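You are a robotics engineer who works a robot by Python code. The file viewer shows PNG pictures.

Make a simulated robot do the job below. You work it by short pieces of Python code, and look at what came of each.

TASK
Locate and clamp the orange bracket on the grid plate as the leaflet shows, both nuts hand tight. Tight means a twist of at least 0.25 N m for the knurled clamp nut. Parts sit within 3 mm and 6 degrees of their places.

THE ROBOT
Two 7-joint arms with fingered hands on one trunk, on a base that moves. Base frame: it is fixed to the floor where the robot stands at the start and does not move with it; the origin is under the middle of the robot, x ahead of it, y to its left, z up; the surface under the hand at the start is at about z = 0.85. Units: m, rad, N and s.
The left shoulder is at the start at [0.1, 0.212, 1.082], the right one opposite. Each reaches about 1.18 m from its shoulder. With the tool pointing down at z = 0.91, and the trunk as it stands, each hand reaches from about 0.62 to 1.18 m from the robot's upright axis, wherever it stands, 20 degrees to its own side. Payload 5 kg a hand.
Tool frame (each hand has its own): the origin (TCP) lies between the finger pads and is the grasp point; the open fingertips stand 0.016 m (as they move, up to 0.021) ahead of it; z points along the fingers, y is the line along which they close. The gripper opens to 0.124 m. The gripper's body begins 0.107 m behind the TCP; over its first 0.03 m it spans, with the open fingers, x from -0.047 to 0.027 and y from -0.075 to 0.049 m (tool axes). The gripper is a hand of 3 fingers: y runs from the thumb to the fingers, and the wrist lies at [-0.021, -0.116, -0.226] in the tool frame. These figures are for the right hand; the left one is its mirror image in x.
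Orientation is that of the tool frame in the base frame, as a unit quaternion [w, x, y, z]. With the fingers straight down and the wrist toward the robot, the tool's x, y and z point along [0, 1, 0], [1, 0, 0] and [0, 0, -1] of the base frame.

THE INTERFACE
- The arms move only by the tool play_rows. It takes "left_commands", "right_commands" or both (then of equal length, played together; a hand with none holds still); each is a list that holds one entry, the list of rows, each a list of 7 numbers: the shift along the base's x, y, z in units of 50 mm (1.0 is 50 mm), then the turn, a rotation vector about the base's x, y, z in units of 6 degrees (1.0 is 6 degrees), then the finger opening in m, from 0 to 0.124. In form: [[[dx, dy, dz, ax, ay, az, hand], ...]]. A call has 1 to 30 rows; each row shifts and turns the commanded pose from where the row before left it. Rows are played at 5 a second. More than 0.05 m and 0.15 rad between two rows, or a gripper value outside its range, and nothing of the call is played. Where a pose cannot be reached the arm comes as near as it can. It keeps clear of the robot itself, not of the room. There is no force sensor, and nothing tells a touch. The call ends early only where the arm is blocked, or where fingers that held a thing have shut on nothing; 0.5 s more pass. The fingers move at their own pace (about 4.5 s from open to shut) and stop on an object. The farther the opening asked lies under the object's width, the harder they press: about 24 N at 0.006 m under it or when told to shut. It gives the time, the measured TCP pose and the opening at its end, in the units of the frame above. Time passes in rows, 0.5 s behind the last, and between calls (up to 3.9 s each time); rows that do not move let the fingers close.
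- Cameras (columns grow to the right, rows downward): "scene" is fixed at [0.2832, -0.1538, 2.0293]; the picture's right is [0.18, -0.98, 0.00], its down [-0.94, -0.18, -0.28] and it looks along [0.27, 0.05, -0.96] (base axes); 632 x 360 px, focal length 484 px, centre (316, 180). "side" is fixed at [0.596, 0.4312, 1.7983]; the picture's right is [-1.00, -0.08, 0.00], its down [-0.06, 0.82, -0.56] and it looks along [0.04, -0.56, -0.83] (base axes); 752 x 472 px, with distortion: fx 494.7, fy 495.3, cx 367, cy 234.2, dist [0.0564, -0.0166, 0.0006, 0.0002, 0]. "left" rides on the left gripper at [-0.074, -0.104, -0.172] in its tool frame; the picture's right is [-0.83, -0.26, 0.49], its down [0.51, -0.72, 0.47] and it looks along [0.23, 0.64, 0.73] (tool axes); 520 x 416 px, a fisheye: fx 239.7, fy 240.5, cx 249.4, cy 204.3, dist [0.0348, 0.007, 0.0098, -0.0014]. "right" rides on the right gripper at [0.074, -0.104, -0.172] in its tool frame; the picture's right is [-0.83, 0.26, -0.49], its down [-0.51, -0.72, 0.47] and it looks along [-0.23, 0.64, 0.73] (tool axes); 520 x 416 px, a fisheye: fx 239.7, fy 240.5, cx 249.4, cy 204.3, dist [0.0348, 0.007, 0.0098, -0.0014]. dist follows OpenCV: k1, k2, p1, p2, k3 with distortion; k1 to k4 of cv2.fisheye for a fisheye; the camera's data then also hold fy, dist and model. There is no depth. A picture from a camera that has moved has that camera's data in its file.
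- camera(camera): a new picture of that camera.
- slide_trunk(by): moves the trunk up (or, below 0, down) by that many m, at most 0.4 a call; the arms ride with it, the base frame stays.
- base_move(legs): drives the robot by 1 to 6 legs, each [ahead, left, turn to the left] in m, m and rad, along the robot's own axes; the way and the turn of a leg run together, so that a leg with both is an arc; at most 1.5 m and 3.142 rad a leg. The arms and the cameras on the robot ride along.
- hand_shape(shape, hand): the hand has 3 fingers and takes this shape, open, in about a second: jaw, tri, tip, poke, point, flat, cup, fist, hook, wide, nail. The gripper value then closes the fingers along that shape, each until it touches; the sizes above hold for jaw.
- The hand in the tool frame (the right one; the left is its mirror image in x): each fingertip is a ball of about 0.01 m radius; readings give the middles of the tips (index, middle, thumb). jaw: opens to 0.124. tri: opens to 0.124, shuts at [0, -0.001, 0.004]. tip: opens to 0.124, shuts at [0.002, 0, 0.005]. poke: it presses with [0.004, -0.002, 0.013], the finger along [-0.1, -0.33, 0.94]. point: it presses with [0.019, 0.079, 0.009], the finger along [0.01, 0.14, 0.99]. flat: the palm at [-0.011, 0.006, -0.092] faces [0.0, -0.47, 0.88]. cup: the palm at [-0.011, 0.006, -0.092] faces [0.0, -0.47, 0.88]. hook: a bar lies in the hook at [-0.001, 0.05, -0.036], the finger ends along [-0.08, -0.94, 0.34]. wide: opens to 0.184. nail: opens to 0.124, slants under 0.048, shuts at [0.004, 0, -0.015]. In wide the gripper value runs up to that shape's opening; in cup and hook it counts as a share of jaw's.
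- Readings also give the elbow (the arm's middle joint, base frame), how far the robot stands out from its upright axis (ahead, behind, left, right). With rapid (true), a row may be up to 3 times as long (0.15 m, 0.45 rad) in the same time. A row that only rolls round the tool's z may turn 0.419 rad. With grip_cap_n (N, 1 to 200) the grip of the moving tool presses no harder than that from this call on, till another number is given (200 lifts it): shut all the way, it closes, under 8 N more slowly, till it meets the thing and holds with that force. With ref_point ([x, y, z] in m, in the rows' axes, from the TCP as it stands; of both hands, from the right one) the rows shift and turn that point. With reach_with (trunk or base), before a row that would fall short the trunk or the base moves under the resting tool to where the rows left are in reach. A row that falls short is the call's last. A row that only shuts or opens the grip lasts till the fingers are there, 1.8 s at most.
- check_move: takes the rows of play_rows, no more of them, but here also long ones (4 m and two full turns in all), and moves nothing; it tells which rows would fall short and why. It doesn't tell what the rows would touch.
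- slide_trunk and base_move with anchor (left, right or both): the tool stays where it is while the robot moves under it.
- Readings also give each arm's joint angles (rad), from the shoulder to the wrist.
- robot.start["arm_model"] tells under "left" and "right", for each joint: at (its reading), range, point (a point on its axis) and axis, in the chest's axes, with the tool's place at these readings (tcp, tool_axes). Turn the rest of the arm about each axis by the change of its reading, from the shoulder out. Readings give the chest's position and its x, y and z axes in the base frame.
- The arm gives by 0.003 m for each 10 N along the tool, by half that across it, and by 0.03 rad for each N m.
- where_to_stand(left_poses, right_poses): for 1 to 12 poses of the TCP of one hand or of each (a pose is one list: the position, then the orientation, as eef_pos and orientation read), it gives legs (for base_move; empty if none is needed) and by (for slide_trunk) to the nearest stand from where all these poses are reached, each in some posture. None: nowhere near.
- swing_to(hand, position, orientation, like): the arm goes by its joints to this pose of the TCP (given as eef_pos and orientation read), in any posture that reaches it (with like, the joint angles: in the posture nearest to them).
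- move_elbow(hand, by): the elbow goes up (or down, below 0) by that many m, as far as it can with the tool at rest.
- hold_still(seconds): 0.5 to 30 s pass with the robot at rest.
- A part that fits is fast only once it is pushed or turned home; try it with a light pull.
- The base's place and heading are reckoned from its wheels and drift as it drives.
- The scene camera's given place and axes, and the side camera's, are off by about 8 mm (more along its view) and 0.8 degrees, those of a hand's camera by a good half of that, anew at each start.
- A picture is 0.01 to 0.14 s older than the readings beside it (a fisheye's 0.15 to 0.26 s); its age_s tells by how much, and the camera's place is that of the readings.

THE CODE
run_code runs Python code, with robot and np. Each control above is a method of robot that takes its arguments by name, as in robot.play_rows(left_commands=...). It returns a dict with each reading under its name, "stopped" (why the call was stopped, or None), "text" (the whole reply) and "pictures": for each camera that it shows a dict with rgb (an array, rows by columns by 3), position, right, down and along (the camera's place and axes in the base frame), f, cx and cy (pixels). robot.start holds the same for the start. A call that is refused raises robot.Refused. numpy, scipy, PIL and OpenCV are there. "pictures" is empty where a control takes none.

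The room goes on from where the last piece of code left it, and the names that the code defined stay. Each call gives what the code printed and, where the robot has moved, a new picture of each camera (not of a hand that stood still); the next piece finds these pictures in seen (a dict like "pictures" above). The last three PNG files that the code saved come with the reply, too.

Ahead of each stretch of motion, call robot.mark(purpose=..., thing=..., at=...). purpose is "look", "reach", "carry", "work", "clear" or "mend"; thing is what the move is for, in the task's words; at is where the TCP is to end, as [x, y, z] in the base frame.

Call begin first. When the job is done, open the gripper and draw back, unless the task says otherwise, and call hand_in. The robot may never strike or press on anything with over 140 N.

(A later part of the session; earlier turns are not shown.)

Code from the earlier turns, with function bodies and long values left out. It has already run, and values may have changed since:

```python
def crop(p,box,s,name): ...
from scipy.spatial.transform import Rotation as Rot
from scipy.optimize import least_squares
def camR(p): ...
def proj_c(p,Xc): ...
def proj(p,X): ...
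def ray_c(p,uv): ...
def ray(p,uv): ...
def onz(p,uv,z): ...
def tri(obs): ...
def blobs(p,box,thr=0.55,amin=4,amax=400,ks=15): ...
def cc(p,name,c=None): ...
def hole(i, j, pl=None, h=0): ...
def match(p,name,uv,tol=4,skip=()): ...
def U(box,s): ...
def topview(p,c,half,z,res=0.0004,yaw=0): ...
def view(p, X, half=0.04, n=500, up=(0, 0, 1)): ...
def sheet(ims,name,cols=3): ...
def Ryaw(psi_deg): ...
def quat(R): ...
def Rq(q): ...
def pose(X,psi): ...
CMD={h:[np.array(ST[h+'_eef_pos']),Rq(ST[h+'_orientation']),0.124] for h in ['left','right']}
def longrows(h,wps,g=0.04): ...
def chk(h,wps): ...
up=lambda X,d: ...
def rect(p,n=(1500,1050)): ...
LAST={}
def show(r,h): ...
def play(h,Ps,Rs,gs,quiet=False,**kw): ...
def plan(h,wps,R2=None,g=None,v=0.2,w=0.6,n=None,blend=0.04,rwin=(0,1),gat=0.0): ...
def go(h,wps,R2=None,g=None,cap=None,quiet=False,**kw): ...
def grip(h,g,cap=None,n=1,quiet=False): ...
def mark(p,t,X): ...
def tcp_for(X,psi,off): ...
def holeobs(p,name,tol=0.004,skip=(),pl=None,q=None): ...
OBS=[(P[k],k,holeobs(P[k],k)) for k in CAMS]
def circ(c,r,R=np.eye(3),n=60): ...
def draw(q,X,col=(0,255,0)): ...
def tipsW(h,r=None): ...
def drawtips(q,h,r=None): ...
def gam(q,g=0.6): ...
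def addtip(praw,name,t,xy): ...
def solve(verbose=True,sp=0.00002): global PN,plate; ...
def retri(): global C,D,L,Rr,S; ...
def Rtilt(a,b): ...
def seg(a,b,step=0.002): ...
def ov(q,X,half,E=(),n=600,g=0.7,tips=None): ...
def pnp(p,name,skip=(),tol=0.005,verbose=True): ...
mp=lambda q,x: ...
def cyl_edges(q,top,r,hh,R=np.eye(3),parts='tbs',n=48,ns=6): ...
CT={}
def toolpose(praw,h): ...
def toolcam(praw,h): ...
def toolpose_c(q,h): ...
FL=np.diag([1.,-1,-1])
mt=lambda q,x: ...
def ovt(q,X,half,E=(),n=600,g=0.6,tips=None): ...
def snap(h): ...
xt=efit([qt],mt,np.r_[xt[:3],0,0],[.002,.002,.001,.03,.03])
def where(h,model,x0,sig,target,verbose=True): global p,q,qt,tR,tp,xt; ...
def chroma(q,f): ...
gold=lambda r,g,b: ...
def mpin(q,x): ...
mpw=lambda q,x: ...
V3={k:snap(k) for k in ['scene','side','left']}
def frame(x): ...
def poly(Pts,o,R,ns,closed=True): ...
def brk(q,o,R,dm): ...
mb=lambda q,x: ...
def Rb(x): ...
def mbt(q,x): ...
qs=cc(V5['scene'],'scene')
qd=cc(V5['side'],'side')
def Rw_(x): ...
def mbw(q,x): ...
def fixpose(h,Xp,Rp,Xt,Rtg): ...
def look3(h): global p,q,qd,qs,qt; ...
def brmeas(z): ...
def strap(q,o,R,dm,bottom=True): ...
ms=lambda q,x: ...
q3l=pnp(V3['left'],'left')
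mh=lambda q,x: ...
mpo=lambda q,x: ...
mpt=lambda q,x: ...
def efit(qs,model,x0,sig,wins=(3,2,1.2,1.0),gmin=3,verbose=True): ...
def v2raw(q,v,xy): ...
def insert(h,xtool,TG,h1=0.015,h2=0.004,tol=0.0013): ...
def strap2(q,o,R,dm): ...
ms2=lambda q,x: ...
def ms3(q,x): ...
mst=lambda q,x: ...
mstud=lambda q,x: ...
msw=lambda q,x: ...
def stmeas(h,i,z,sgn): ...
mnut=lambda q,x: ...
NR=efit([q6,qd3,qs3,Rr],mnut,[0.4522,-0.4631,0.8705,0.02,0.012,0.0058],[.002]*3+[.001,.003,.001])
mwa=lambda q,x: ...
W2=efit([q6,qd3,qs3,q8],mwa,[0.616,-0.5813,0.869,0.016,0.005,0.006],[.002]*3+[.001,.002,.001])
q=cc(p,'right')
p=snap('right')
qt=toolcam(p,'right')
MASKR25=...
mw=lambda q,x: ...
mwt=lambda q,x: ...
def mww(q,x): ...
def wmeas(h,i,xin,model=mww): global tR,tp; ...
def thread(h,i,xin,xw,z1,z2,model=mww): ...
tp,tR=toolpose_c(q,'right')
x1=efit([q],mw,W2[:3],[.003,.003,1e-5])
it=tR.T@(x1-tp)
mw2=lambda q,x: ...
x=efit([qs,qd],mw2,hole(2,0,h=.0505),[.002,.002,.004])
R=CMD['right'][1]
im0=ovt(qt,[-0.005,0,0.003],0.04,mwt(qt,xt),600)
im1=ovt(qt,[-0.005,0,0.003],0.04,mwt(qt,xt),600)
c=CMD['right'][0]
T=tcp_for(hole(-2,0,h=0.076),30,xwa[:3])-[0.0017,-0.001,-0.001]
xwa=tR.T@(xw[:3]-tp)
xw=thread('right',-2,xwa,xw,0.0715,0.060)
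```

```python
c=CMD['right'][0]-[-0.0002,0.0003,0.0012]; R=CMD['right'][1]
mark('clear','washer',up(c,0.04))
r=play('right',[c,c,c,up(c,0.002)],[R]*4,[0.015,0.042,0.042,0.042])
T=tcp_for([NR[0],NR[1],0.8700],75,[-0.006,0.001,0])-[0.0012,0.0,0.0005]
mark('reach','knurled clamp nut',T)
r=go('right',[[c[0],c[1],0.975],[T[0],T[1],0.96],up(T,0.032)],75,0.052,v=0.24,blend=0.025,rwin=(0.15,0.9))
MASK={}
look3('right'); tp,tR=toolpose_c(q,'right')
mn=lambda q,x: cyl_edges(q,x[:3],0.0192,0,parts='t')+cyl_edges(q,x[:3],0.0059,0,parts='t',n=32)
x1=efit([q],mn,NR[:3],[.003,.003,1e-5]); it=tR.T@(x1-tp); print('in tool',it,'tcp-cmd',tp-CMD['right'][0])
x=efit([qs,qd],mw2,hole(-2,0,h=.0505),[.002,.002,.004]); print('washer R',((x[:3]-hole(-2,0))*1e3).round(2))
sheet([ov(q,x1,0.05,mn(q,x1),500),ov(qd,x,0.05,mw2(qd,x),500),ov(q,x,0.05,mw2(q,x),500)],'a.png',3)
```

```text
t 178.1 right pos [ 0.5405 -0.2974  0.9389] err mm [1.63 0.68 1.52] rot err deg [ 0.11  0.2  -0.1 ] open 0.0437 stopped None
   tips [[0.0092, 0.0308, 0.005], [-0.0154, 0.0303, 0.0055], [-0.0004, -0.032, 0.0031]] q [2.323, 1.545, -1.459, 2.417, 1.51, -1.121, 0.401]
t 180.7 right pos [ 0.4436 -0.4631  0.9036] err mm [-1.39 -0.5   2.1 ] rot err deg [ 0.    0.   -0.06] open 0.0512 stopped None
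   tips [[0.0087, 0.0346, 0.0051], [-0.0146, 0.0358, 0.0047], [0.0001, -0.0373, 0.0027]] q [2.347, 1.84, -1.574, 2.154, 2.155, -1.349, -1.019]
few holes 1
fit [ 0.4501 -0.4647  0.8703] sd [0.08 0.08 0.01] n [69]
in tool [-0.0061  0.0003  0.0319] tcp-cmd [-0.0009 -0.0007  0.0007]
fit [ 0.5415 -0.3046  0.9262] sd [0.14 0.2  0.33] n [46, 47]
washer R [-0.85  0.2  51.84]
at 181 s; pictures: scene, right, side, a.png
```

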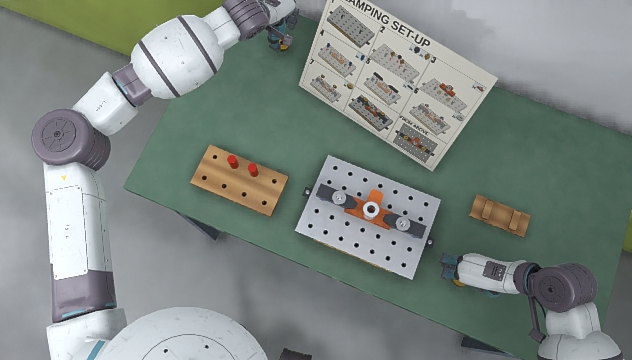

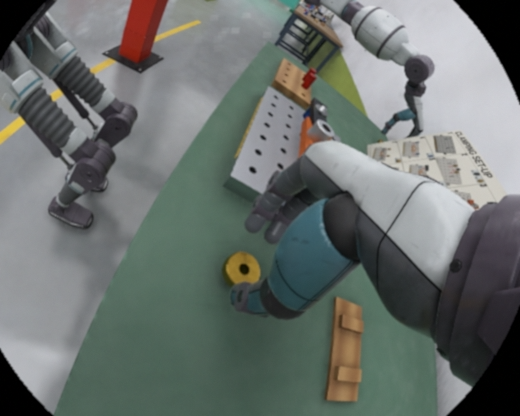

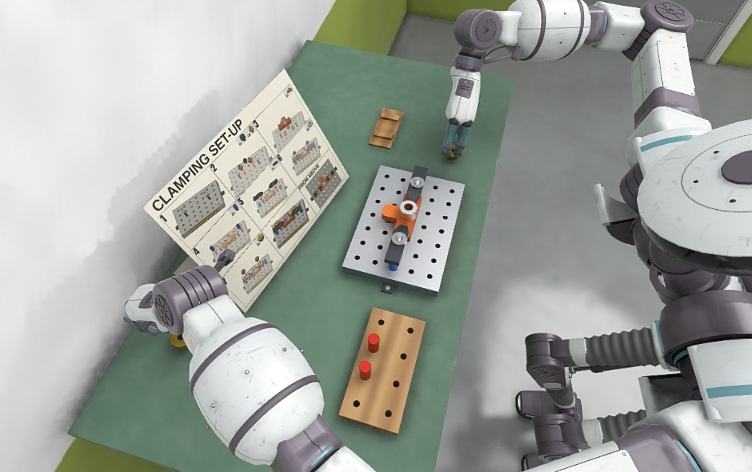

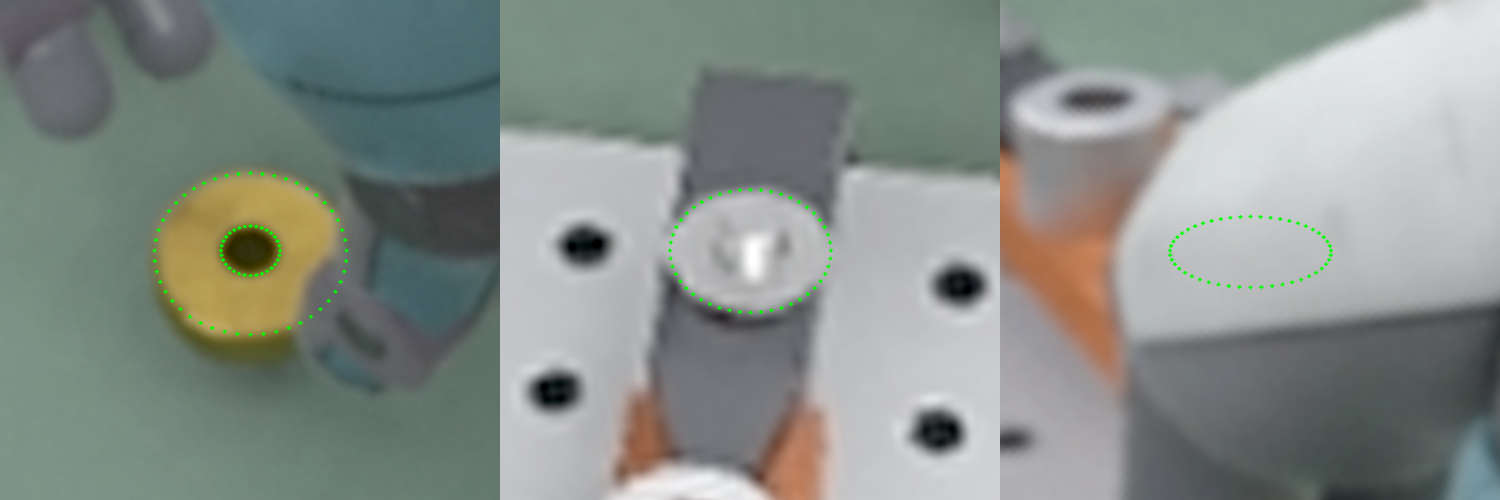

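```python
OBS.append((V3['left'],'left',q3l['m']))
solve()
STUD={2:hole(2,0)+[0.0002,0,0],-2:hole(-2,0)+[0.0001,0.0002,0]}
look3('right'); tp,tR=toolpose_c(q,'right')
x1=efit([q],mn,NR[:3],[.003,.003,1e-5]); it=tR.T@(x1-tp); print('in tool',it,'tcp-cmd',tp-CMD['right'][0])
R=CMD['right'][1]; T=CMD['right'][0]+R@[it[0]+0.005,it[1]-0.0005,0]; T[2]=0.8695
r=go('right',[up(T,0.022),T],n=5,blend=0.008)
def mnt(q,x):
    R=Rtilt(x[3],x[4])@FL
    return cyl_edges(q,x[:3],0.0192,0,R,parts='t')+cyl_edges(q,x[:3],0.0059,0,R,parts='t',n=32)
def mnw(q,x):
    R=Rtilt(x[3],x[4])
    return cyl_edges(q,x[:3],0.0192,0,R,parts='t')+cyl_edges(q,x[:3],0.0059,0,R,parts='t',n=32)
d=where('right',mnt,[-0.005,0.001,0.0,0,0],[.002,.002,.0003,.003,.003],NR[:3]); im0=ovt(qt,[-0.005,0,0.003],0.045,mnt(qt,xt),600)
assert np.hypot(xt[0]+0.005,xt[1]-0.001)<0.0028
r=grip('right',0.02,cap=16,n=2)
mark('carry','knurled clamp nut',hole(-2,0,h=0.08))
r=go('right',[up(T,0.025)],n=3)
p=snap('right'); qt=toolcam(p,'right')
sheet([im0,ovt(qt,[-0.005,0,0.003],0.045,mnt(qt,xt),600)],'a.png',2)
```

```text
plate [ 0.5592 -0.227   0.8741 -0.21    0.04  ] -12.033176015918965 sd mm [0.3368 0.3059 0.6156 1.0846 0.0178] cost 62.41022614877476
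scene [-1.4143 -1.2957  4.4519  6.128  -2.3957 -3.9988]
side [-1.3252  0.2726  9.4116 -5.1389  0.4703 -3.9494]
left [ 0.3516 -3.5295  5.4265 -5.1897  4.4453  8.987 ]
right [-1.5397 -3.3366 -4.5737  4.7283  4.6673  3.2724]
  pn left [ 0.83  0.06  0.58 -0.19  0.44  1.23]
  pn right [ 0.14 -0.53  0.04  2.19 -1.34  0.69]
  pn left [-1.18  0.09 -0.48  1.47  0.92 -0.41]
  pn left [-0.1   0.73  0.13 -1.25  0.81  0.37]
  pn left [ 0.43 -0.89  0.03 -0.67 -0.06 -0.54]
  pn left [ 0.95 -0.11 -0.33 -1.27  0.38  0.04]
  pn right [ 0.29 -0.14 -1.16 -0.65  1.34  0.22]
  pn right [ 0.6   0.08 -0.13 -0.28  1.01 -0.16]
  pn right [-0.62  0.72  1.12 -1.35  1.17 -0.08]
  pn left [-0.36  0.16  0.22  0.47 -0.4   0.45]
few holes 1
fit [ 0.4505 -0.465   0.8703] sd [0.08 0.09 0.01] n [67]
in tool [-0.0067  0.0001  0.0319] tcp-cmd [-0.0009 -0.0007  0.0007]
t 182.1 right pos [ 0.4467 -0.4635  0.8699] err mm [ 0.21 -0.05  0.4 ] rot err deg [-0.13 -0.1  -0.06] open 0.0512 stopped None
   tips [[0.0087, 0.0346, 0.0051], [-0.0146, 0.0358, 0.0047], [0.0001, -0.0373, 0.0027]] q [2.302, 1.843, -1.618, 2.154, 2.129, -1.283, -1.065]
fit [-0.0056  0.0033 -0.0003 -0.0017 -0.0002] sd [0.14 0.19 0.28 2.93 2.94] n [67]
few holes 2
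tcp-cmd mm [-0.12 -0.62 -0.52] rot [-0.01  0.   -0.02] part-target mm [ 0.37  0.82 -1.11]
t 183.6 right pos [ 0.4467 -0.4634  0.8699] err mm [0.21 0.05 0.4 ] rot err deg [-0.13 -0.1  -0.06] open 0.0327 stopped None
   tips [[0.0092, 0.0247, 0.0037], [-0.0162, 0.0256, 0.0051], [0.0005, -0.0249, 0.0026]] q [2.302, 1.843, -1.618, 2.154, 2.129, -1.283, -1.065]
t 184.7 right pos [ 0.4475 -0.4633  0.8956] err mm [1.01 0.15 1.1 ] rot err deg [-0.13 -0.1  -0.06] open 0.0298 stopped None
   tips [[0.0091, 0.0227, 0.0049], [-0.015, 0.026, 0.0045], [-0.0001, -0.0259, 0.0024]] q [2.349, 1.838, -1.597, 2.152, 2.145, -1.333, -1.028]
at 185 s; pictures: scene, right, side, a.png
```

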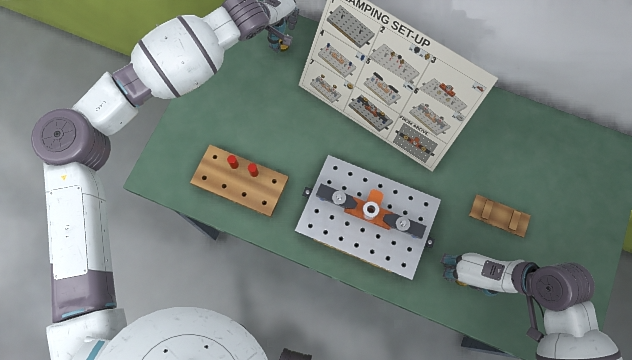

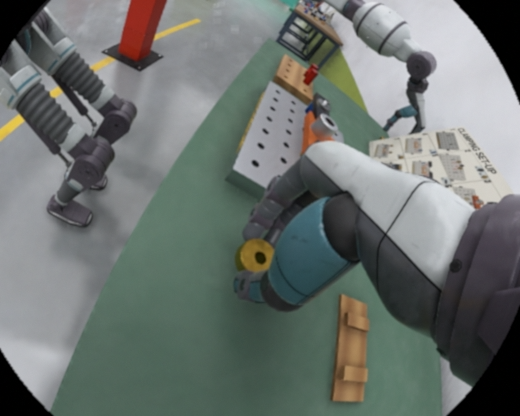

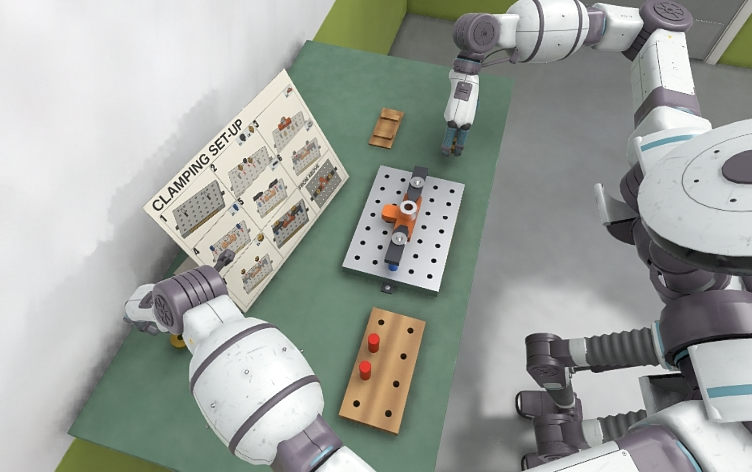

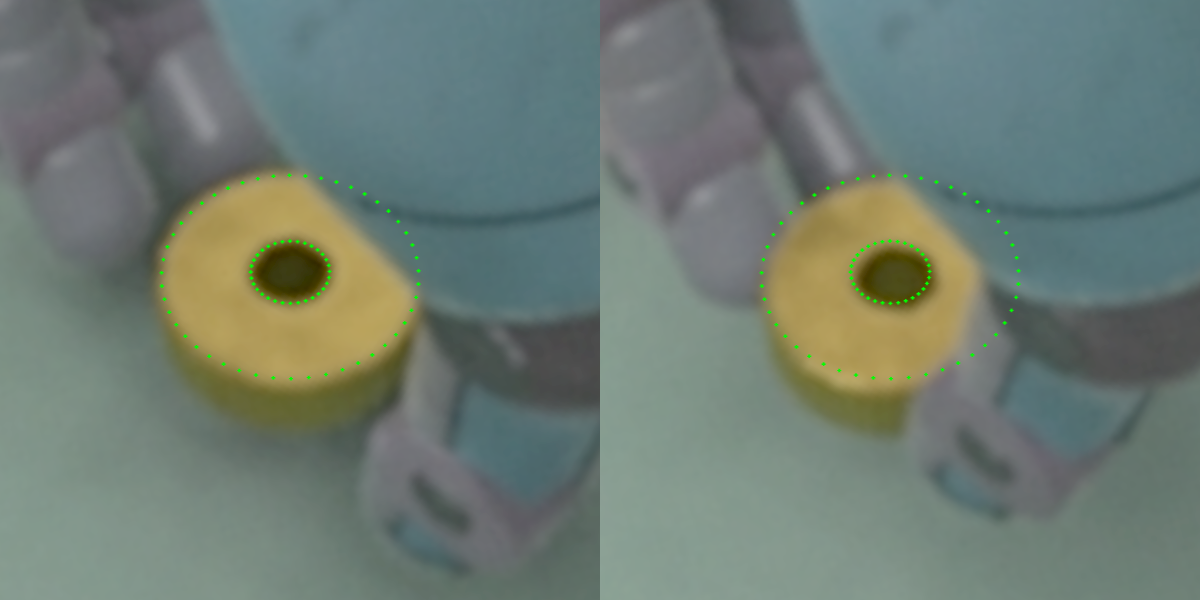

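```python
v_=view(qt,[-0.005,0,0.003],0.045,600,up=(0,0,-1))
MASKR30=[v2raw(qt,v_,[(190,0),(240,100),(305,182),(380,268),(375,310),(345,370),(312,410),(312,480),(380,520),(460,520),(600,380),(600,0)])]
MASK={'right':MASKR30}
def nutE(q,o,R):
    E=cyl_edges(q,o,0.0197,0,R,parts='t')+cyl_edges(q,o,0.0059,0,R,parts='t',n=32)
    return E
mnt=lambda q,x: nutE(q,x[:3],Rtilt(x[3],x[4])@FL)
mnw=lambda q,x: nutE(q,x[:3],Rtilt(x[3],x[4]))
xn=efit([qt],mnt,xt,[.002,.002,.0003,.05,.05])
c=CMD['right'][0]
T=tcp_for(hole(-2,0,h=0.093),160,xn[:3])-[0.0012,0,0]
r=go('right',[[c[0]+0.005,c[1]+0.01,0.99],[T[0],T[1],0.99],T],160,v=0.24,w=0.7,blend=0.03,rwin=(0.05,0.9))
xw=wmeas('right',-2,xn,mnw)
sheet([ov(qq,xw[:3],0.045,mnw(qq,xw),600) for qq in (q,qd)],'a.png',2)
```

```text
fit [-0.0056  0.0017 -0.0002  0.019  -0.0295] sd [ 0.15  0.2   0.29 11.66 17.98] n [58]
t 188.6 right pos [ 0.5417 -0.3096  0.9675] err mm [0.7  1.53 0.6 ] rot err deg [ 0.04 -0.25 -0.27] open 0.0303 stopped None
   tips [[0.0094, 0.0221, 0.0043], [-0.0162, 0.0258, 0.0049], [0.0011, -0.0262, 0.0031]] q [2.349, 1.122, -1.506, 1.939, 2.334, -1.927, -1.794]
few holes 0
by tool [-2.01  1.05 92.28] fit [ 0.64 -0.33 92.49] [-0.9  3.8] in tool [-0.0052 -0.0012 -0.0004] tcp-cmd [-0.83  1.05 -0.71]
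at 189 s; pictures: scene, right, side, a.png
```

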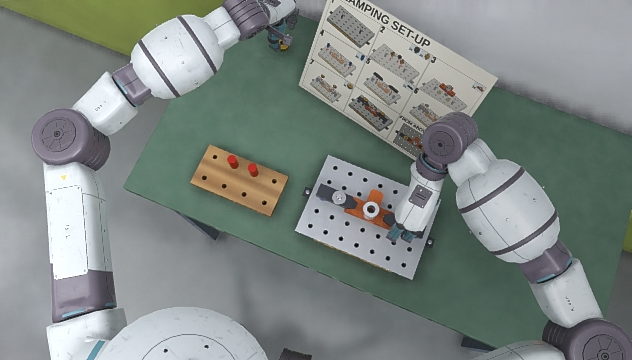

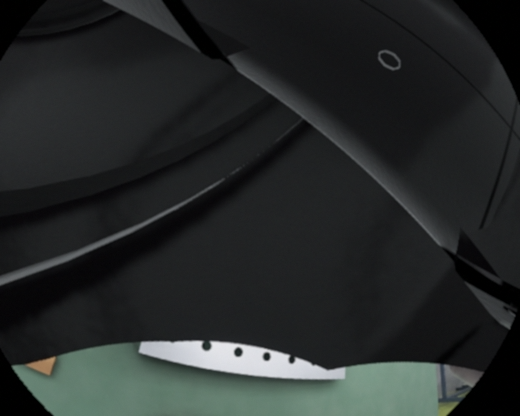

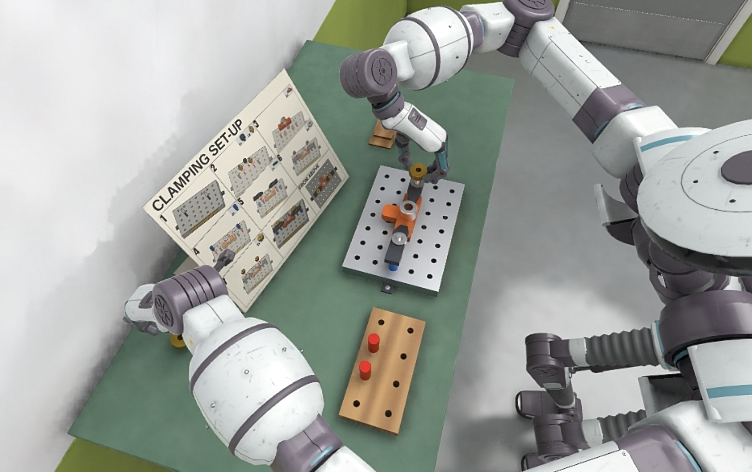

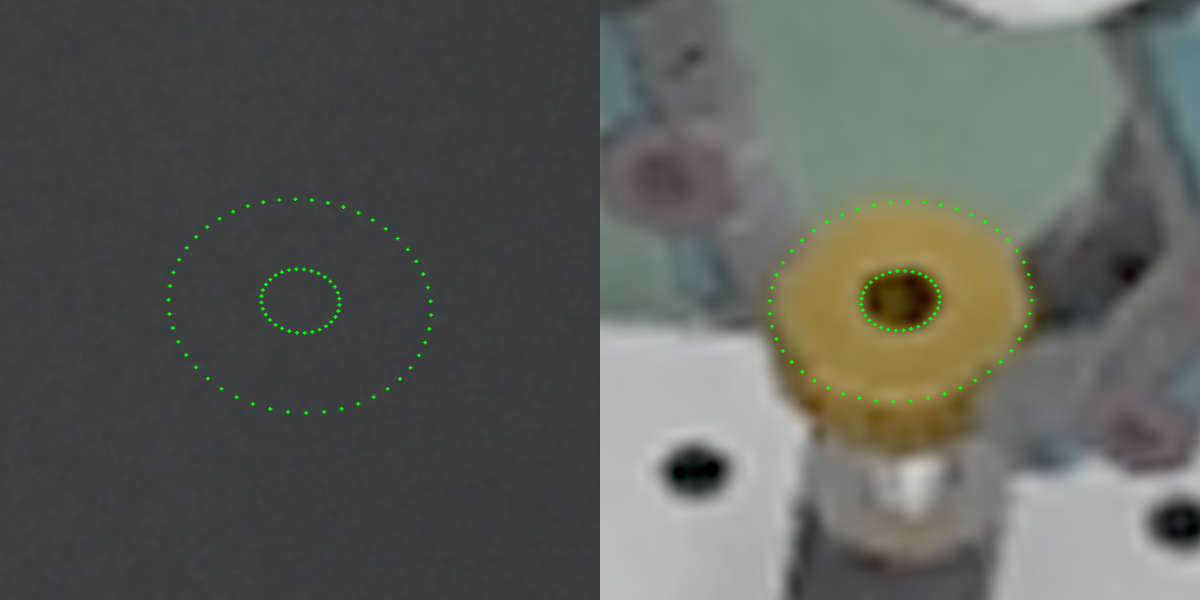

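```python
AM=robot.start['arm_model']
def fk(h,qv):
    m=AM[h]; R=np.eye(3); t=np.zeros(3); Pn=[]
    for k in range(7):
        pt=np.array(m['point'][k]); Pn.append(R@pt+t)
        Rk=Rot.from_rotvec(np.array(m['axis'][k])*(qv[k]-m['at'][k])).as_matrix()
        t=R@(pt-Rk@pt)+t; R=R@Rk
    Cx=np.array(LAST['chest axes']).T; c0=np.array(LAST['chest position'])
    return c0+Cx@(R@np.array(m['tcp'])+t),Cx@R@np.array(m['tool_axes']).T,[c0+Cx@x for x in Pn]
def ik(h,X,R,q0):
    def f(qv):
        p_,R_,_=fk(h,qv); return np.r_[(p_-X)*100,Rot.from_matrix(R_@R.T).as_rotvec()*30,(qv-q0)*0.3]
    rg=np.array(AM[h]['range']); return least_squares(f,np.clip(q0,rg[:,0]+1e-4,rg[:,1]-1e-4),bounds=(rg[:,0],rg[:,1])).x
def camgap(h,qv):
    p_,R_,Pn=fk(h,qv); c=p_+R_@CT[h][0]; a,b=Pn[4],Pn[5]; u=(b-a)/np.linalg.norm(b-a); s=(c-b)@u
    return np.linalg.norm(c-b-s*u),s
qv=np.array(LAST['right_joint angles']); print(fk('right',qv)[0])
for ps in range(160,-1,-10):
    qv=ik('right',tcp_for(hole(-2,0,h=0.08),ps,xn[:3]),Ryaw(ps),qv); print(ps,qv.round(2),np.round(camgap('right',qv),3))
qv=np.array([2.429, 0.332, -1.52, 2.173, 1.169, -1.593, 1.637])
for ps in list(range(-10,61,20))+list(range(30,-181,-20)):
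    qv=ik('left',tcp_for(hole(2,0,h=0.08),ps,[0.005,0.001,0]),Ryaw(ps),qv); print(ps,qv.round(2),np.round(camgap('left',qv),3))
```

```text
[ 0.5433 -0.3099  0.9671]
160 [ 2.33  1.13 -1.51  1.95  2.32 -1.92 -1.81] [ 0.048 -0.098]
150 [ 2.34  1.17 -1.52  1.95  2.33 -1.83 -1.69] [ 0.042 -0.101]
140 [ 2.34  1.21 -1.52  1.96  2.34 -1.75 -1.57] [ 0.039 -0.102]
130 [ 2.35  1.25 -1.52  1.98  2.33 -1.66 -1.45] [ 0.042 -0.101]
120 [ 2.35  1.29 -1.52  2.01  2.32 -1.57 -1.32] [ 0.049 -0.098]
110 [ 2.36  1.34 -1.53  2.04  2.29 -1.48 -1.18] [ 0.059 -0.092]
100 [ 2.37  1.38 -1.53  2.08  2.25 -1.4  -1.04] [ 0.071 -0.084]
90 [ 2.38  1.42 -1.53  2.12  2.19 -1.31 -0.88] [ 0.082 -0.073]
80 [ 2.38  1.46 -1.53  2.17  2.12 -1.24 -0.71] [ 0.092 -0.06 ]
70 [ 2.39  1.49 -1.53  2.22  2.03 -1.18 -0.52] [ 0.101 -0.044]
60 [ 2.4   1.52 -1.52  2.27  1.92 -1.13 -0.31] [ 0.107 -0.026]
50 [ 2.41  1.54 -1.52  2.32  1.8  -1.11 -0.09] [ 0.11  -0.007]
40 [ 2.41  1.55 -1.52  2.37  1.67 -1.11  0.15] [0.109 0.013]
30 [ 2.42  1.55 -1.51  2.41  1.55 -1.14  0.39] [0.105 0.033]
20 [ 2.42  1.54 -1.51  2.45  1.43 -1.21  0.62] [0.097 0.052]
10 [ 2.43  1.51 -1.51  2.49  1.33 -1.29  0.85] [0.087 0.067]
0 [ 2.43  1.47 -1.51  2.51  1.26 -1.4   1.07] [0.076 0.079]
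-10 [ 2.42  0.3  -1.53  2.17  1.16 -1.62  1.68] [0.055 0.095]
10 [ 2.45  0.21 -1.55  2.1   1.23 -1.81  2.01] [0.073 0.082]
30 [ 2.45  0.13 -1.56  2.01  1.35 -1.97  2.32] [0.092 0.06 ]
50 [ 2.52  0.06 -1.63  1.9   1.56 -2.01  2.63] [0.102 0.04 ]
30 [ 2.54  0.13 -1.63  2.01  1.41 -1.88  2.34] [0.088 0.066]
10 [ 2.54  0.21 -1.63  2.1   1.29 -1.72  2.04] [0.066 0.088]
-10 [ 2.52  0.3  -1.62  2.17  1.21 -1.52  1.72] [0.045 0.1  ]
-30 [ 2.49  0.39 -1.6   2.19  1.2  -1.31  1.36] [0.049 0.098]
-50 [ 2.44  0.46 -1.57  2.16  1.29 -1.12  0.95] [0.077 0.079]
-70 [ 2.36  0.5  -1.51  2.1   1.49 -1.02  0.46] [0.101 0.043]
-90 [ 2.27  0.48 -1.42  2.    1.72 -1.06 -0.04] [ 0.11 -0.  ]
-110 [ 2.19  0.43 -1.35  1.89  1.92 -1.2  -0.48] [ 0.101 -0.043]
-130 [ 2.15  0.36 -1.3   1.78  2.05 -1.39 -0.84] [ 0.079 -0.076]
-150 [ 2.14  0.27 -1.28  1.67  2.14 -1.6  -1.14] [ 0.05  -0.098]
-170 [ 2.14  0.19 -1.28  1.58  2.17 -1.8  -1.42] [ 0.027 -0.106]
at 189 s; pictures: none, as the robot has not moved
```

```python
def turnplan(h,off,P1,psi0,psi1,n=None,w=0.12,Rextra=np.eye(3)):
    P0=CMD[h][0]+CMD[h][1]@off
    ang=np.radians(abs(psi1-psi0))
    if n is None: n=int(np.ceil(ang/w))+1
    vel=np.ones(n); vel[0]=vel[-1]=0.5; u=np.cumsum(vel)/vel.sum()
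    Rs=[Ryaw(psi0+(psi1-psi0)*x)@Rextra for x in u]; Ps=[P0+(P1-P0)*x-R@off for x,R in zip(u,Rs)]
    return Ps,Rs
Ps,Rs=turnplan('right',xn[:3],up(STUD[-2],0.0885)-[0.0008,0,0],160,98,w=0.135)
r=play('right',Ps,Rs,[0.02]*len(Ps))
xw=wmeas('right',-2,xn,mnw)
xn2=efit([qt],mnt,xn,[.002,.002,.0003,.05,.05])
sheet([ov(qq,xw[:3],0.045,mnw(qq,xw),500) for qq in (q,qd,qs)],'a.png',3)
```

```text
t 191.1 right pos [ 0.5386 -0.3091  0.9636] err mm [ 2.11 -1.56  1.2 ] rot err deg [ 0.11  0.12 -0.2 ] open 0.0303 stopped None
   tips [[0.0094, 0.0221, 0.0043], [-0.0162, 0.0258, 0.0049], [0.0011, -0.0262, 0.0031]] q [2.374, 1.382, -1.511, 2.077, 2.251, -1.391, -0.998]
pnp right 12 [ 0.11  0.15  0.48 -0.66 -2.14 -6.46] res 0.12
by tool [-0.02 -0.82 87.88] fit [ 0.98  0.13 85.48] [ 2.  -1.1] in tool [-0.0067  0.0025  0.0022] tcp-cmd [ 0.68 -1.01 -0.61]
fit [-0.0055  0.0012 -0.0001  0.0039 -0.035 ] sd [ 0.16  0.2   0.29 12.24 16.82] n [55]
at 191 s; pictures: scene, right, side, a.png
```

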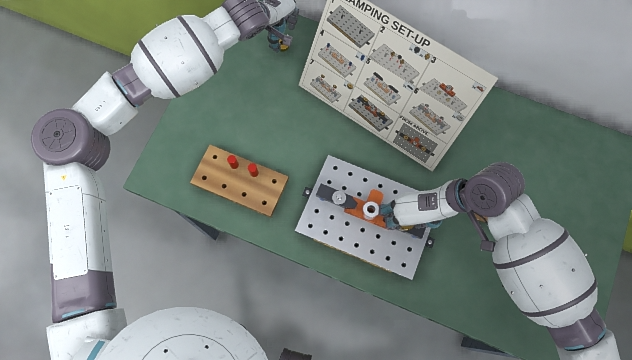

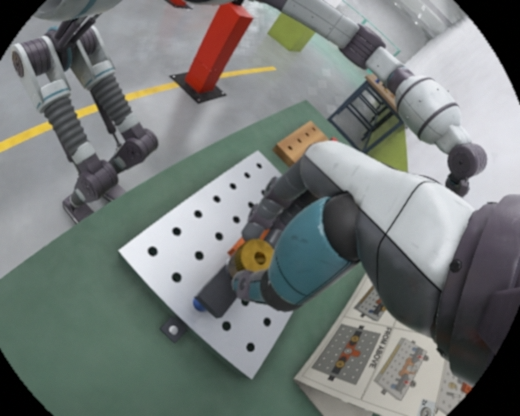

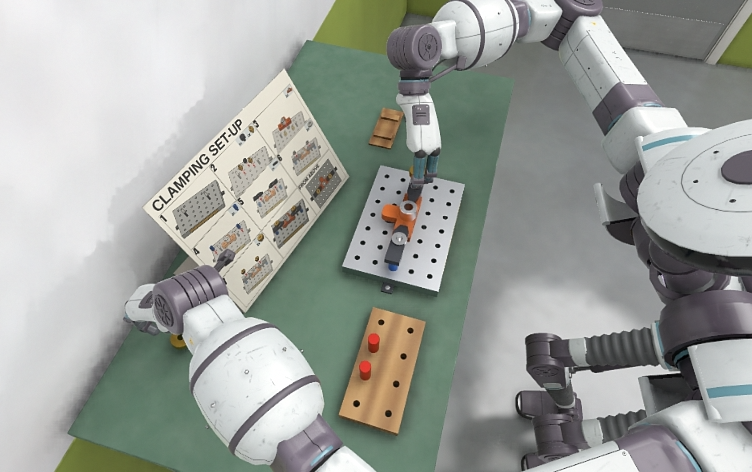

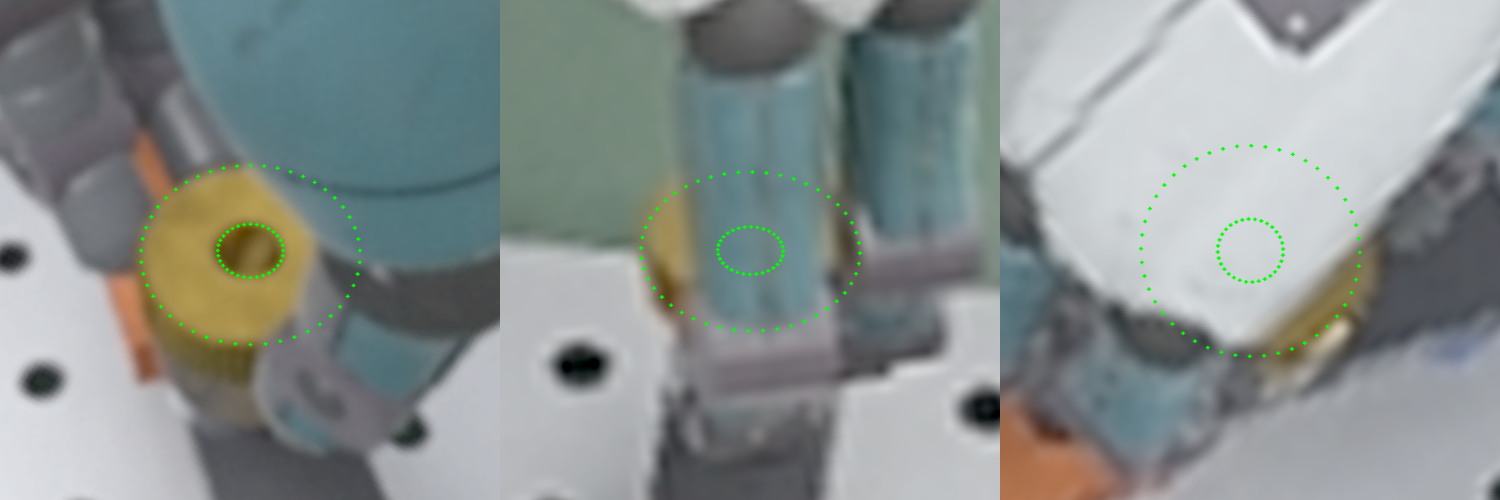

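```python
vd=view(qd,xw[:3],0.045,500); vs=view(qs,xw[:3],0.045,500)
MASK={'right':MASKR30,'side':[v2raw(qd,vd,[(185,0),(500,0),(500,500),(185,500)])],'scene':[v2raw(qs,vs,[(0,0),(500,0),(480,120),(370,235),(245,345),(0,400)])]}
look3('right'); tp,tR=toolpose_c(q,'right'); X=tp+tR@xn2[:3]; print('by tool',(X-STUD[-2])*1e3,(tp-CMD['right'][0])*1e3)
x=efit([q,qd,qs],mnw,np.r_[X+[0,-0.0005,0.001],0,0],[.002,.002,.002,.04,.04],wins=(1.5,1.2,1)); print((x[:3]-STUD[-2])*1e3,tR.T@(x[:3]-tp))
sheet([ov(qq,xw[:3],0.035,mnw(qq,x),500) for qq in (q,qd,qs)],'a.png',3)
```

```text
pnp right 12 [ 0.1   0.16  0.49 -0.64 -2.11 -6.46] res 0.13
by tool [-0.1019 -1.569  87.8211] [ 0.6854 -1.0125 -0.6216]
fit [ 0.5418 -0.3075  0.9634 -0.0081 -0.0238] sd [ 0.16  0.26  0.38 10.74 17.32] n [53, 8, 8]
[-0.7622 -2.4614 89.2856] [-0.0048  0.0004 -0.0016]
at 191 s; pictures: a.png
```

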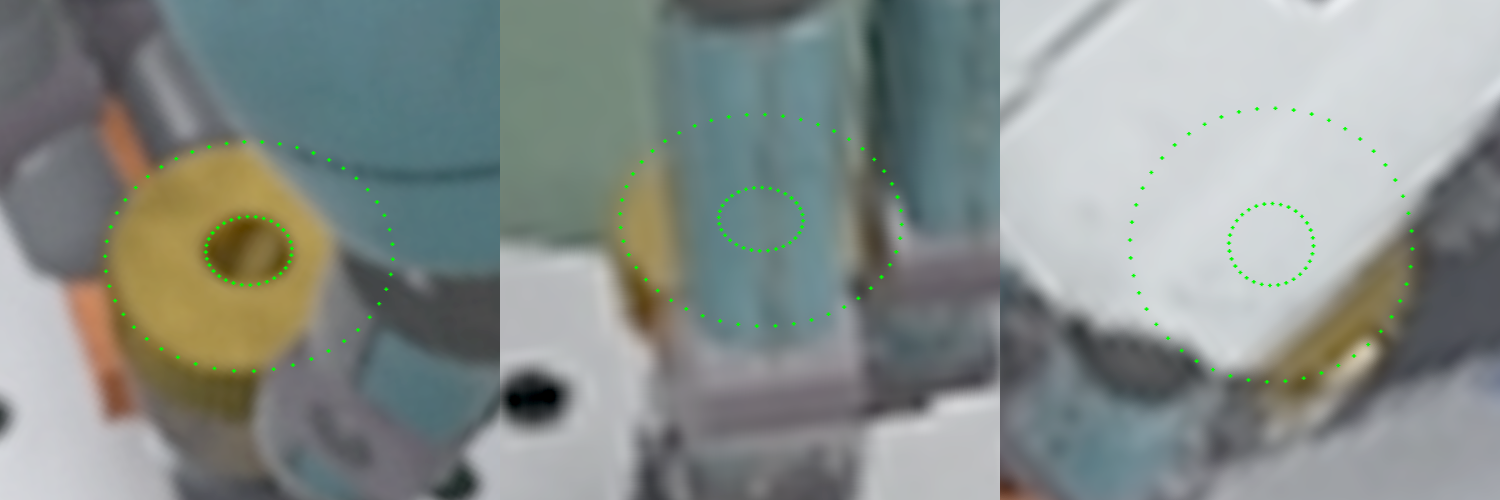

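```python
xn=np.array([-0.0054,0.0009,-0.0007,0,-0.02]); MASK={'right':MASKR30}
def nmeas(h,i,xin,sz=0.0002):
    global tp,tR,xt
    look3(h); tp,tR=toolpose_c(q,h)
    xt=efit([qt],mnt,xin,[.002,.002,sz,.05,.05],wins=(2,1.2,1),verbose=False)
    e=tp+tR@xt[:3]-STUD[i]
    print('nut',(e*1e3).round(2),'in tool',(xt[:3]*1e3).round(2),np.degrees(xt[3:]).round(1),'tcp-cmd',((tp-CMD[h][0])*1e3).round(2),'rot',np.degrees(Rot.from_matrix(tR@CMD[h][1].T).as_rotvec()).round(2)); return e
e=nmeas('right',-2,xn)
r=go('right',[CMD['right'][0]+[0.0,0.0017,-0.003]],n=2)
e=nmeas('right',-2,xn)
if np.hypot(e[0]+0.0003,e[1])<0.001:
    c2=CMD['right'][0]-[0.6*(e[0]+0.0003),0.6*e[1],0]; dz=e[2]-0.080
    r=play('right',[up(c2,-dz*f) for f in (0.2,0.6,1)],[CMD['right'][1]]*3,[0.02]*3)
    e=nmeas('right',-2,xn)
sheet([ov(qq,STUD[-2]+e,0.04,mnw(qq,np.r_[STUD[-2]+e,0,0]),500) for qq in (q,qd,qs)],'a.png',3)
```

```text
pnp right 12 [ 0.1   0.15  0.5  -0.65 -2.12 -6.46] res 0.13
nut [-0.35 -1.9  88.35] in tool [-5.26  0.86 -0.68] [ 0.7 -2. ] tcp-cmd [ 0.68 -1.01 -0.62] rot [-0.1   0.05 -0.01]
t 191.9 right pos [ 0.5386 -0.3058  0.9594] err mm [ 2.11  0.04 -0.  ] rot err deg [ 0.11  0.12 -0.2 ] open 0.0305 stopped None
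   tips [[0.0094, 0.0221, 0.0043], [-0.0153, 0.0264, 0.0047], [0.0, -0.0257, 0.003]] q [2.367, 1.381, -1.513, 2.082, 2.246, -1.384, -0.998]
pnp right 12 [-0.64 -0.19 -0.08  0.91  0.88  0.28] res 0.12
nut [-0.51  0.92 85.69] in tool [-5.26  1.08 -0.68] [ 1.1 -1.6] tcp-cmd [ 0.54 -0.09 -0.28] rot [ 0.17  0.15 -0.23]
t 193.0 right pos [ 0.5378 -0.3054  0.9541] err mm [1.18 0.99 0.39] rot err deg [ 0.11  0.01 -0.2 ] open 0.0311 stopped None
   tips [[0.0094, 0.0221, 0.0043], [-0.0147, 0.0251, 0.006], [0.0, -0.0257, 0.003]] q [2.358, 1.384, -1.517, 2.084, 2.239, -1.375, -1.005]
pnp right 12 [ 0.05  0.55  0.66  0.31  1.23 -0.42] res 0.13
nut [ 0.34  0.79 79.29] in tool [-5.03  0.82 -0.69] [ 0.8 -0.6] tcp-cmd [ 1.46  0.62 -1.01] rot [ 0.16  0.1  -0.23]
at 193 s; pictures: scene, right, side, a.png
```

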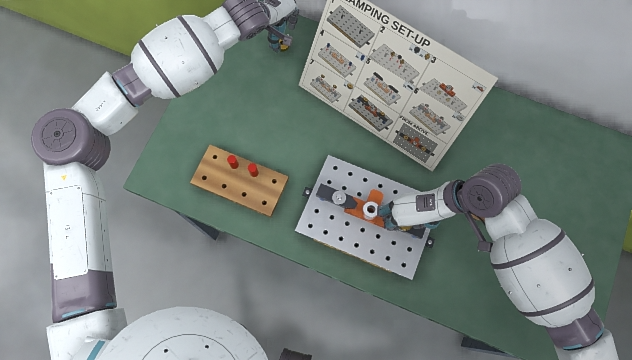

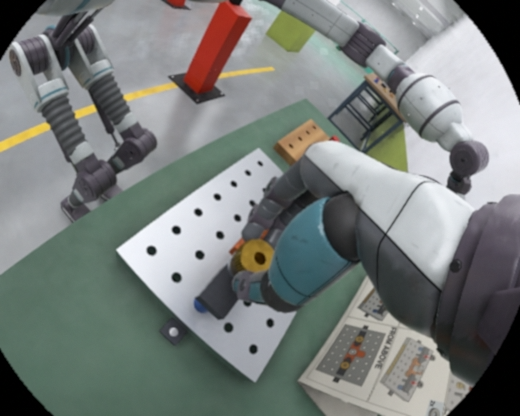

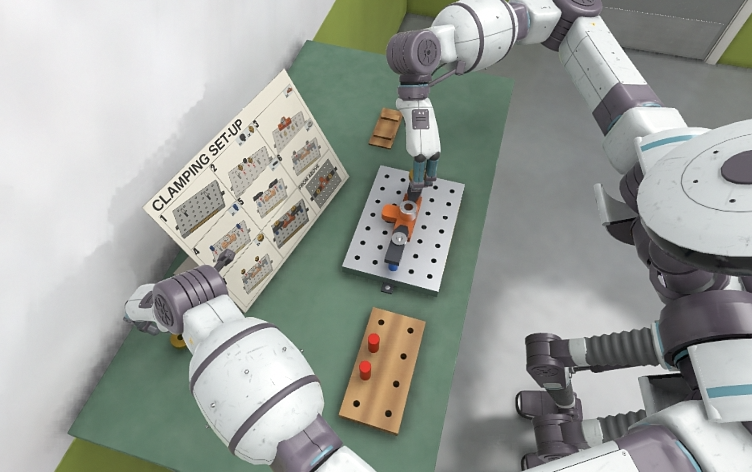

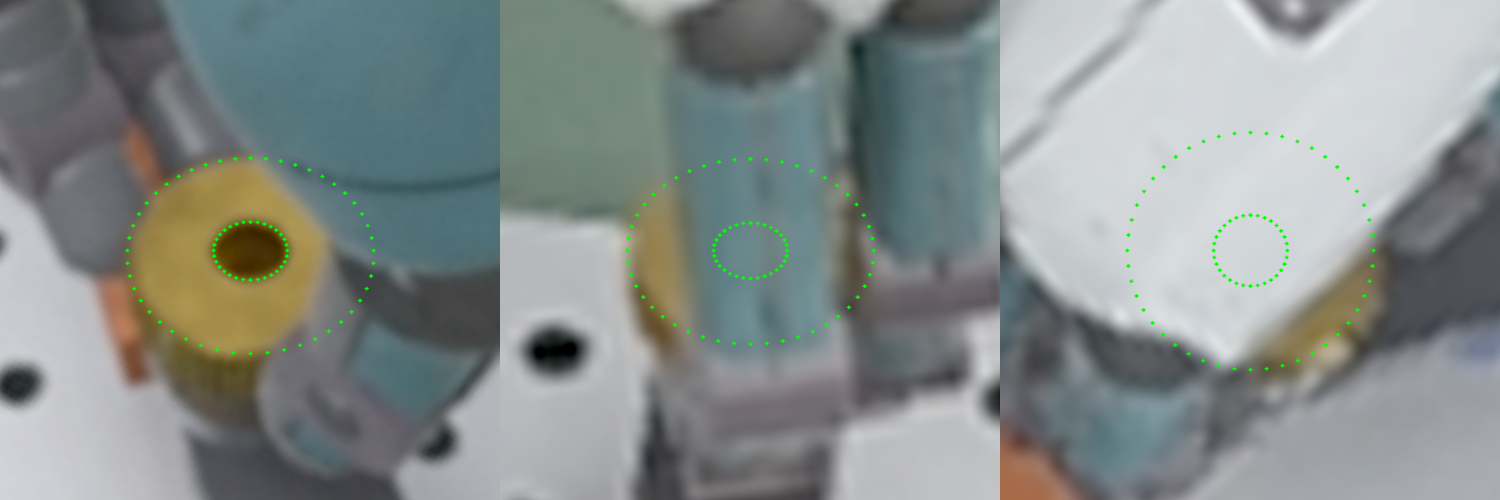

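```python
r=go('right',[CMD['right'][0]+[-0.0002,-0.0004,-0.0035]],n=2)
e=nmeas('right',-2,xn,0.0006)
sheet([ov(qq,STUD[-2]+e,0.04,mnw(qq,np.r_[STUD[-2]+e,0,0]),500) for qq in (q,qd,qs)],'a.png',3)
```

```text
t 193.7 right pos [ 0.5379 -0.3065  0.9529] err mm [1.48 0.29 2.69] rot err deg [ 0.24 -0.1  -0.2 ] open 0.0321 stopped None
   tips [[0.0094, 0.0221, 0.0043], [-0.0158, 0.0259, 0.0046], [0.0, -0.0257, 0.003]] q [2.354, 1.388, -1.515, 2.086, 2.239, -1.374, -1.009]
pnp right 12 [ 0.41  0.81 -0.08  0.51  1.41 -0.27] res 0.16
nut [ 0.64  0.97 78.17] in tool [-5.84  1.19 -0.5 ] [0.6 0.1] tcp-cmd [1.2  0.73 1.55] rot [ 0.19 -0.   -0.27]
at 194 s; pictures: scene, side, a.png
```

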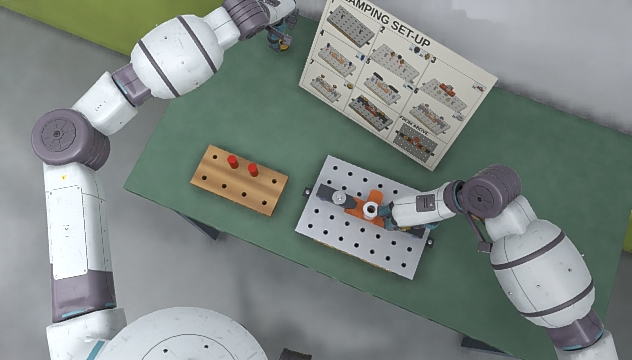

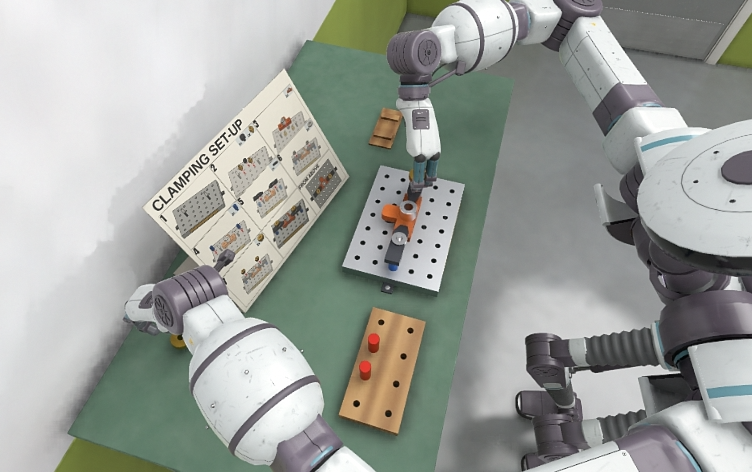

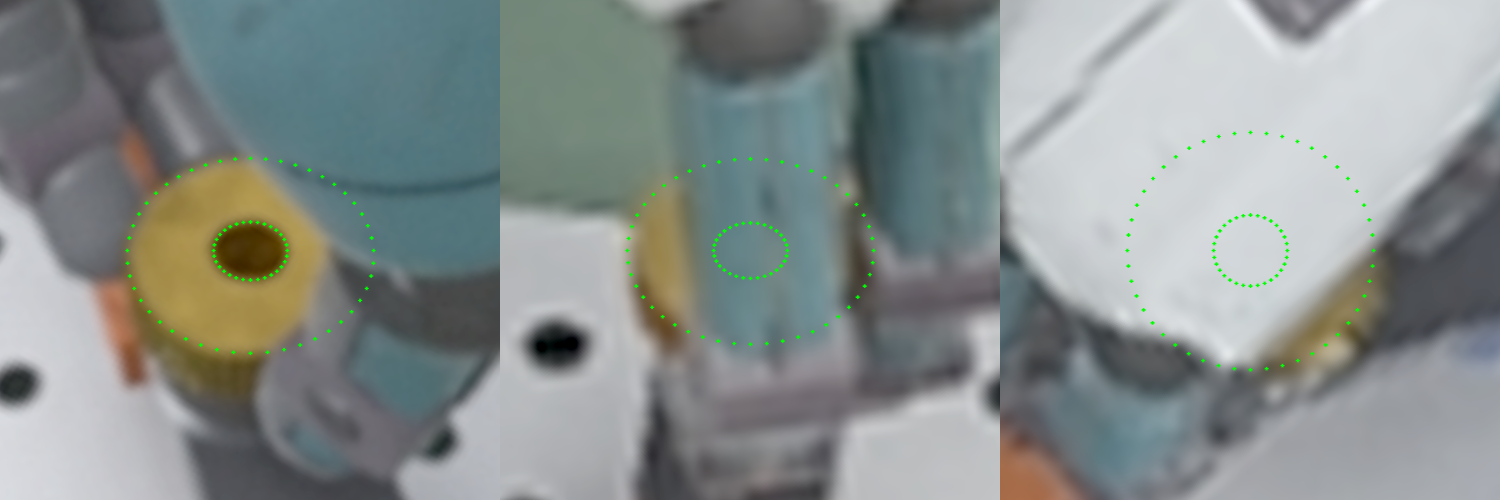

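```python
offR=np.array([-0.0052,0.0005,-0.001])
P0=CMD['right'][0]+CMD['right'][1]@offR; print((P0-STUD[-2])*1e3)
Ps,Rs=turnplan('right',offR,P0+[0,0.0006,0.0002],98,14,w=0.13)
mark('work','knurled clamp nut',Ps[-1])
r=play('right',Ps,Rs,[0.02]*len(Ps))
e=nmeas('right',-2,xn,0.0006)
xw=wmeas('right',-2,xn,mnw)
sheet([ov(qq,xw[:3],0.04,mnw(qq,xw),600) for qq in (q,qd)],'a.png',2)
```

```text
[-1.1155 -0.5044 77.1141]
t 196.5 right pos [ 0.5417 -0.2999  0.9531] err mm [1.95 0.15 2.69] rot err deg [-0.07 -0.09  0.13] open 0.0321 stopped None
   tips [[0.0083, 0.0242, 0.0034], [-0.0158, 0.0271, 0.0037], [0.0012, -0.0262, 0.0034]] q [2.32, 1.518, -1.401, 2.468, 1.367, -1.255, 0.757]
few holes 3
nut [ 1.29  0.05 78.15] in tool [-5.62  1.8  -0.57] [ 1.  -2.5] tcp-cmd [1.04 0.05 1.29] rot [0.25 0.09 0.02]
few holes 3
by tool [ 0.47  0.25 78.28] fit [-0.18  0.94 80.36] [0.6 0.8] in tool [-0.0046  0.0004 -0.0028] tcp-cmd [1.04 0.05 1.29]
at 197 s; pictures: scene, right, side, a.png
```

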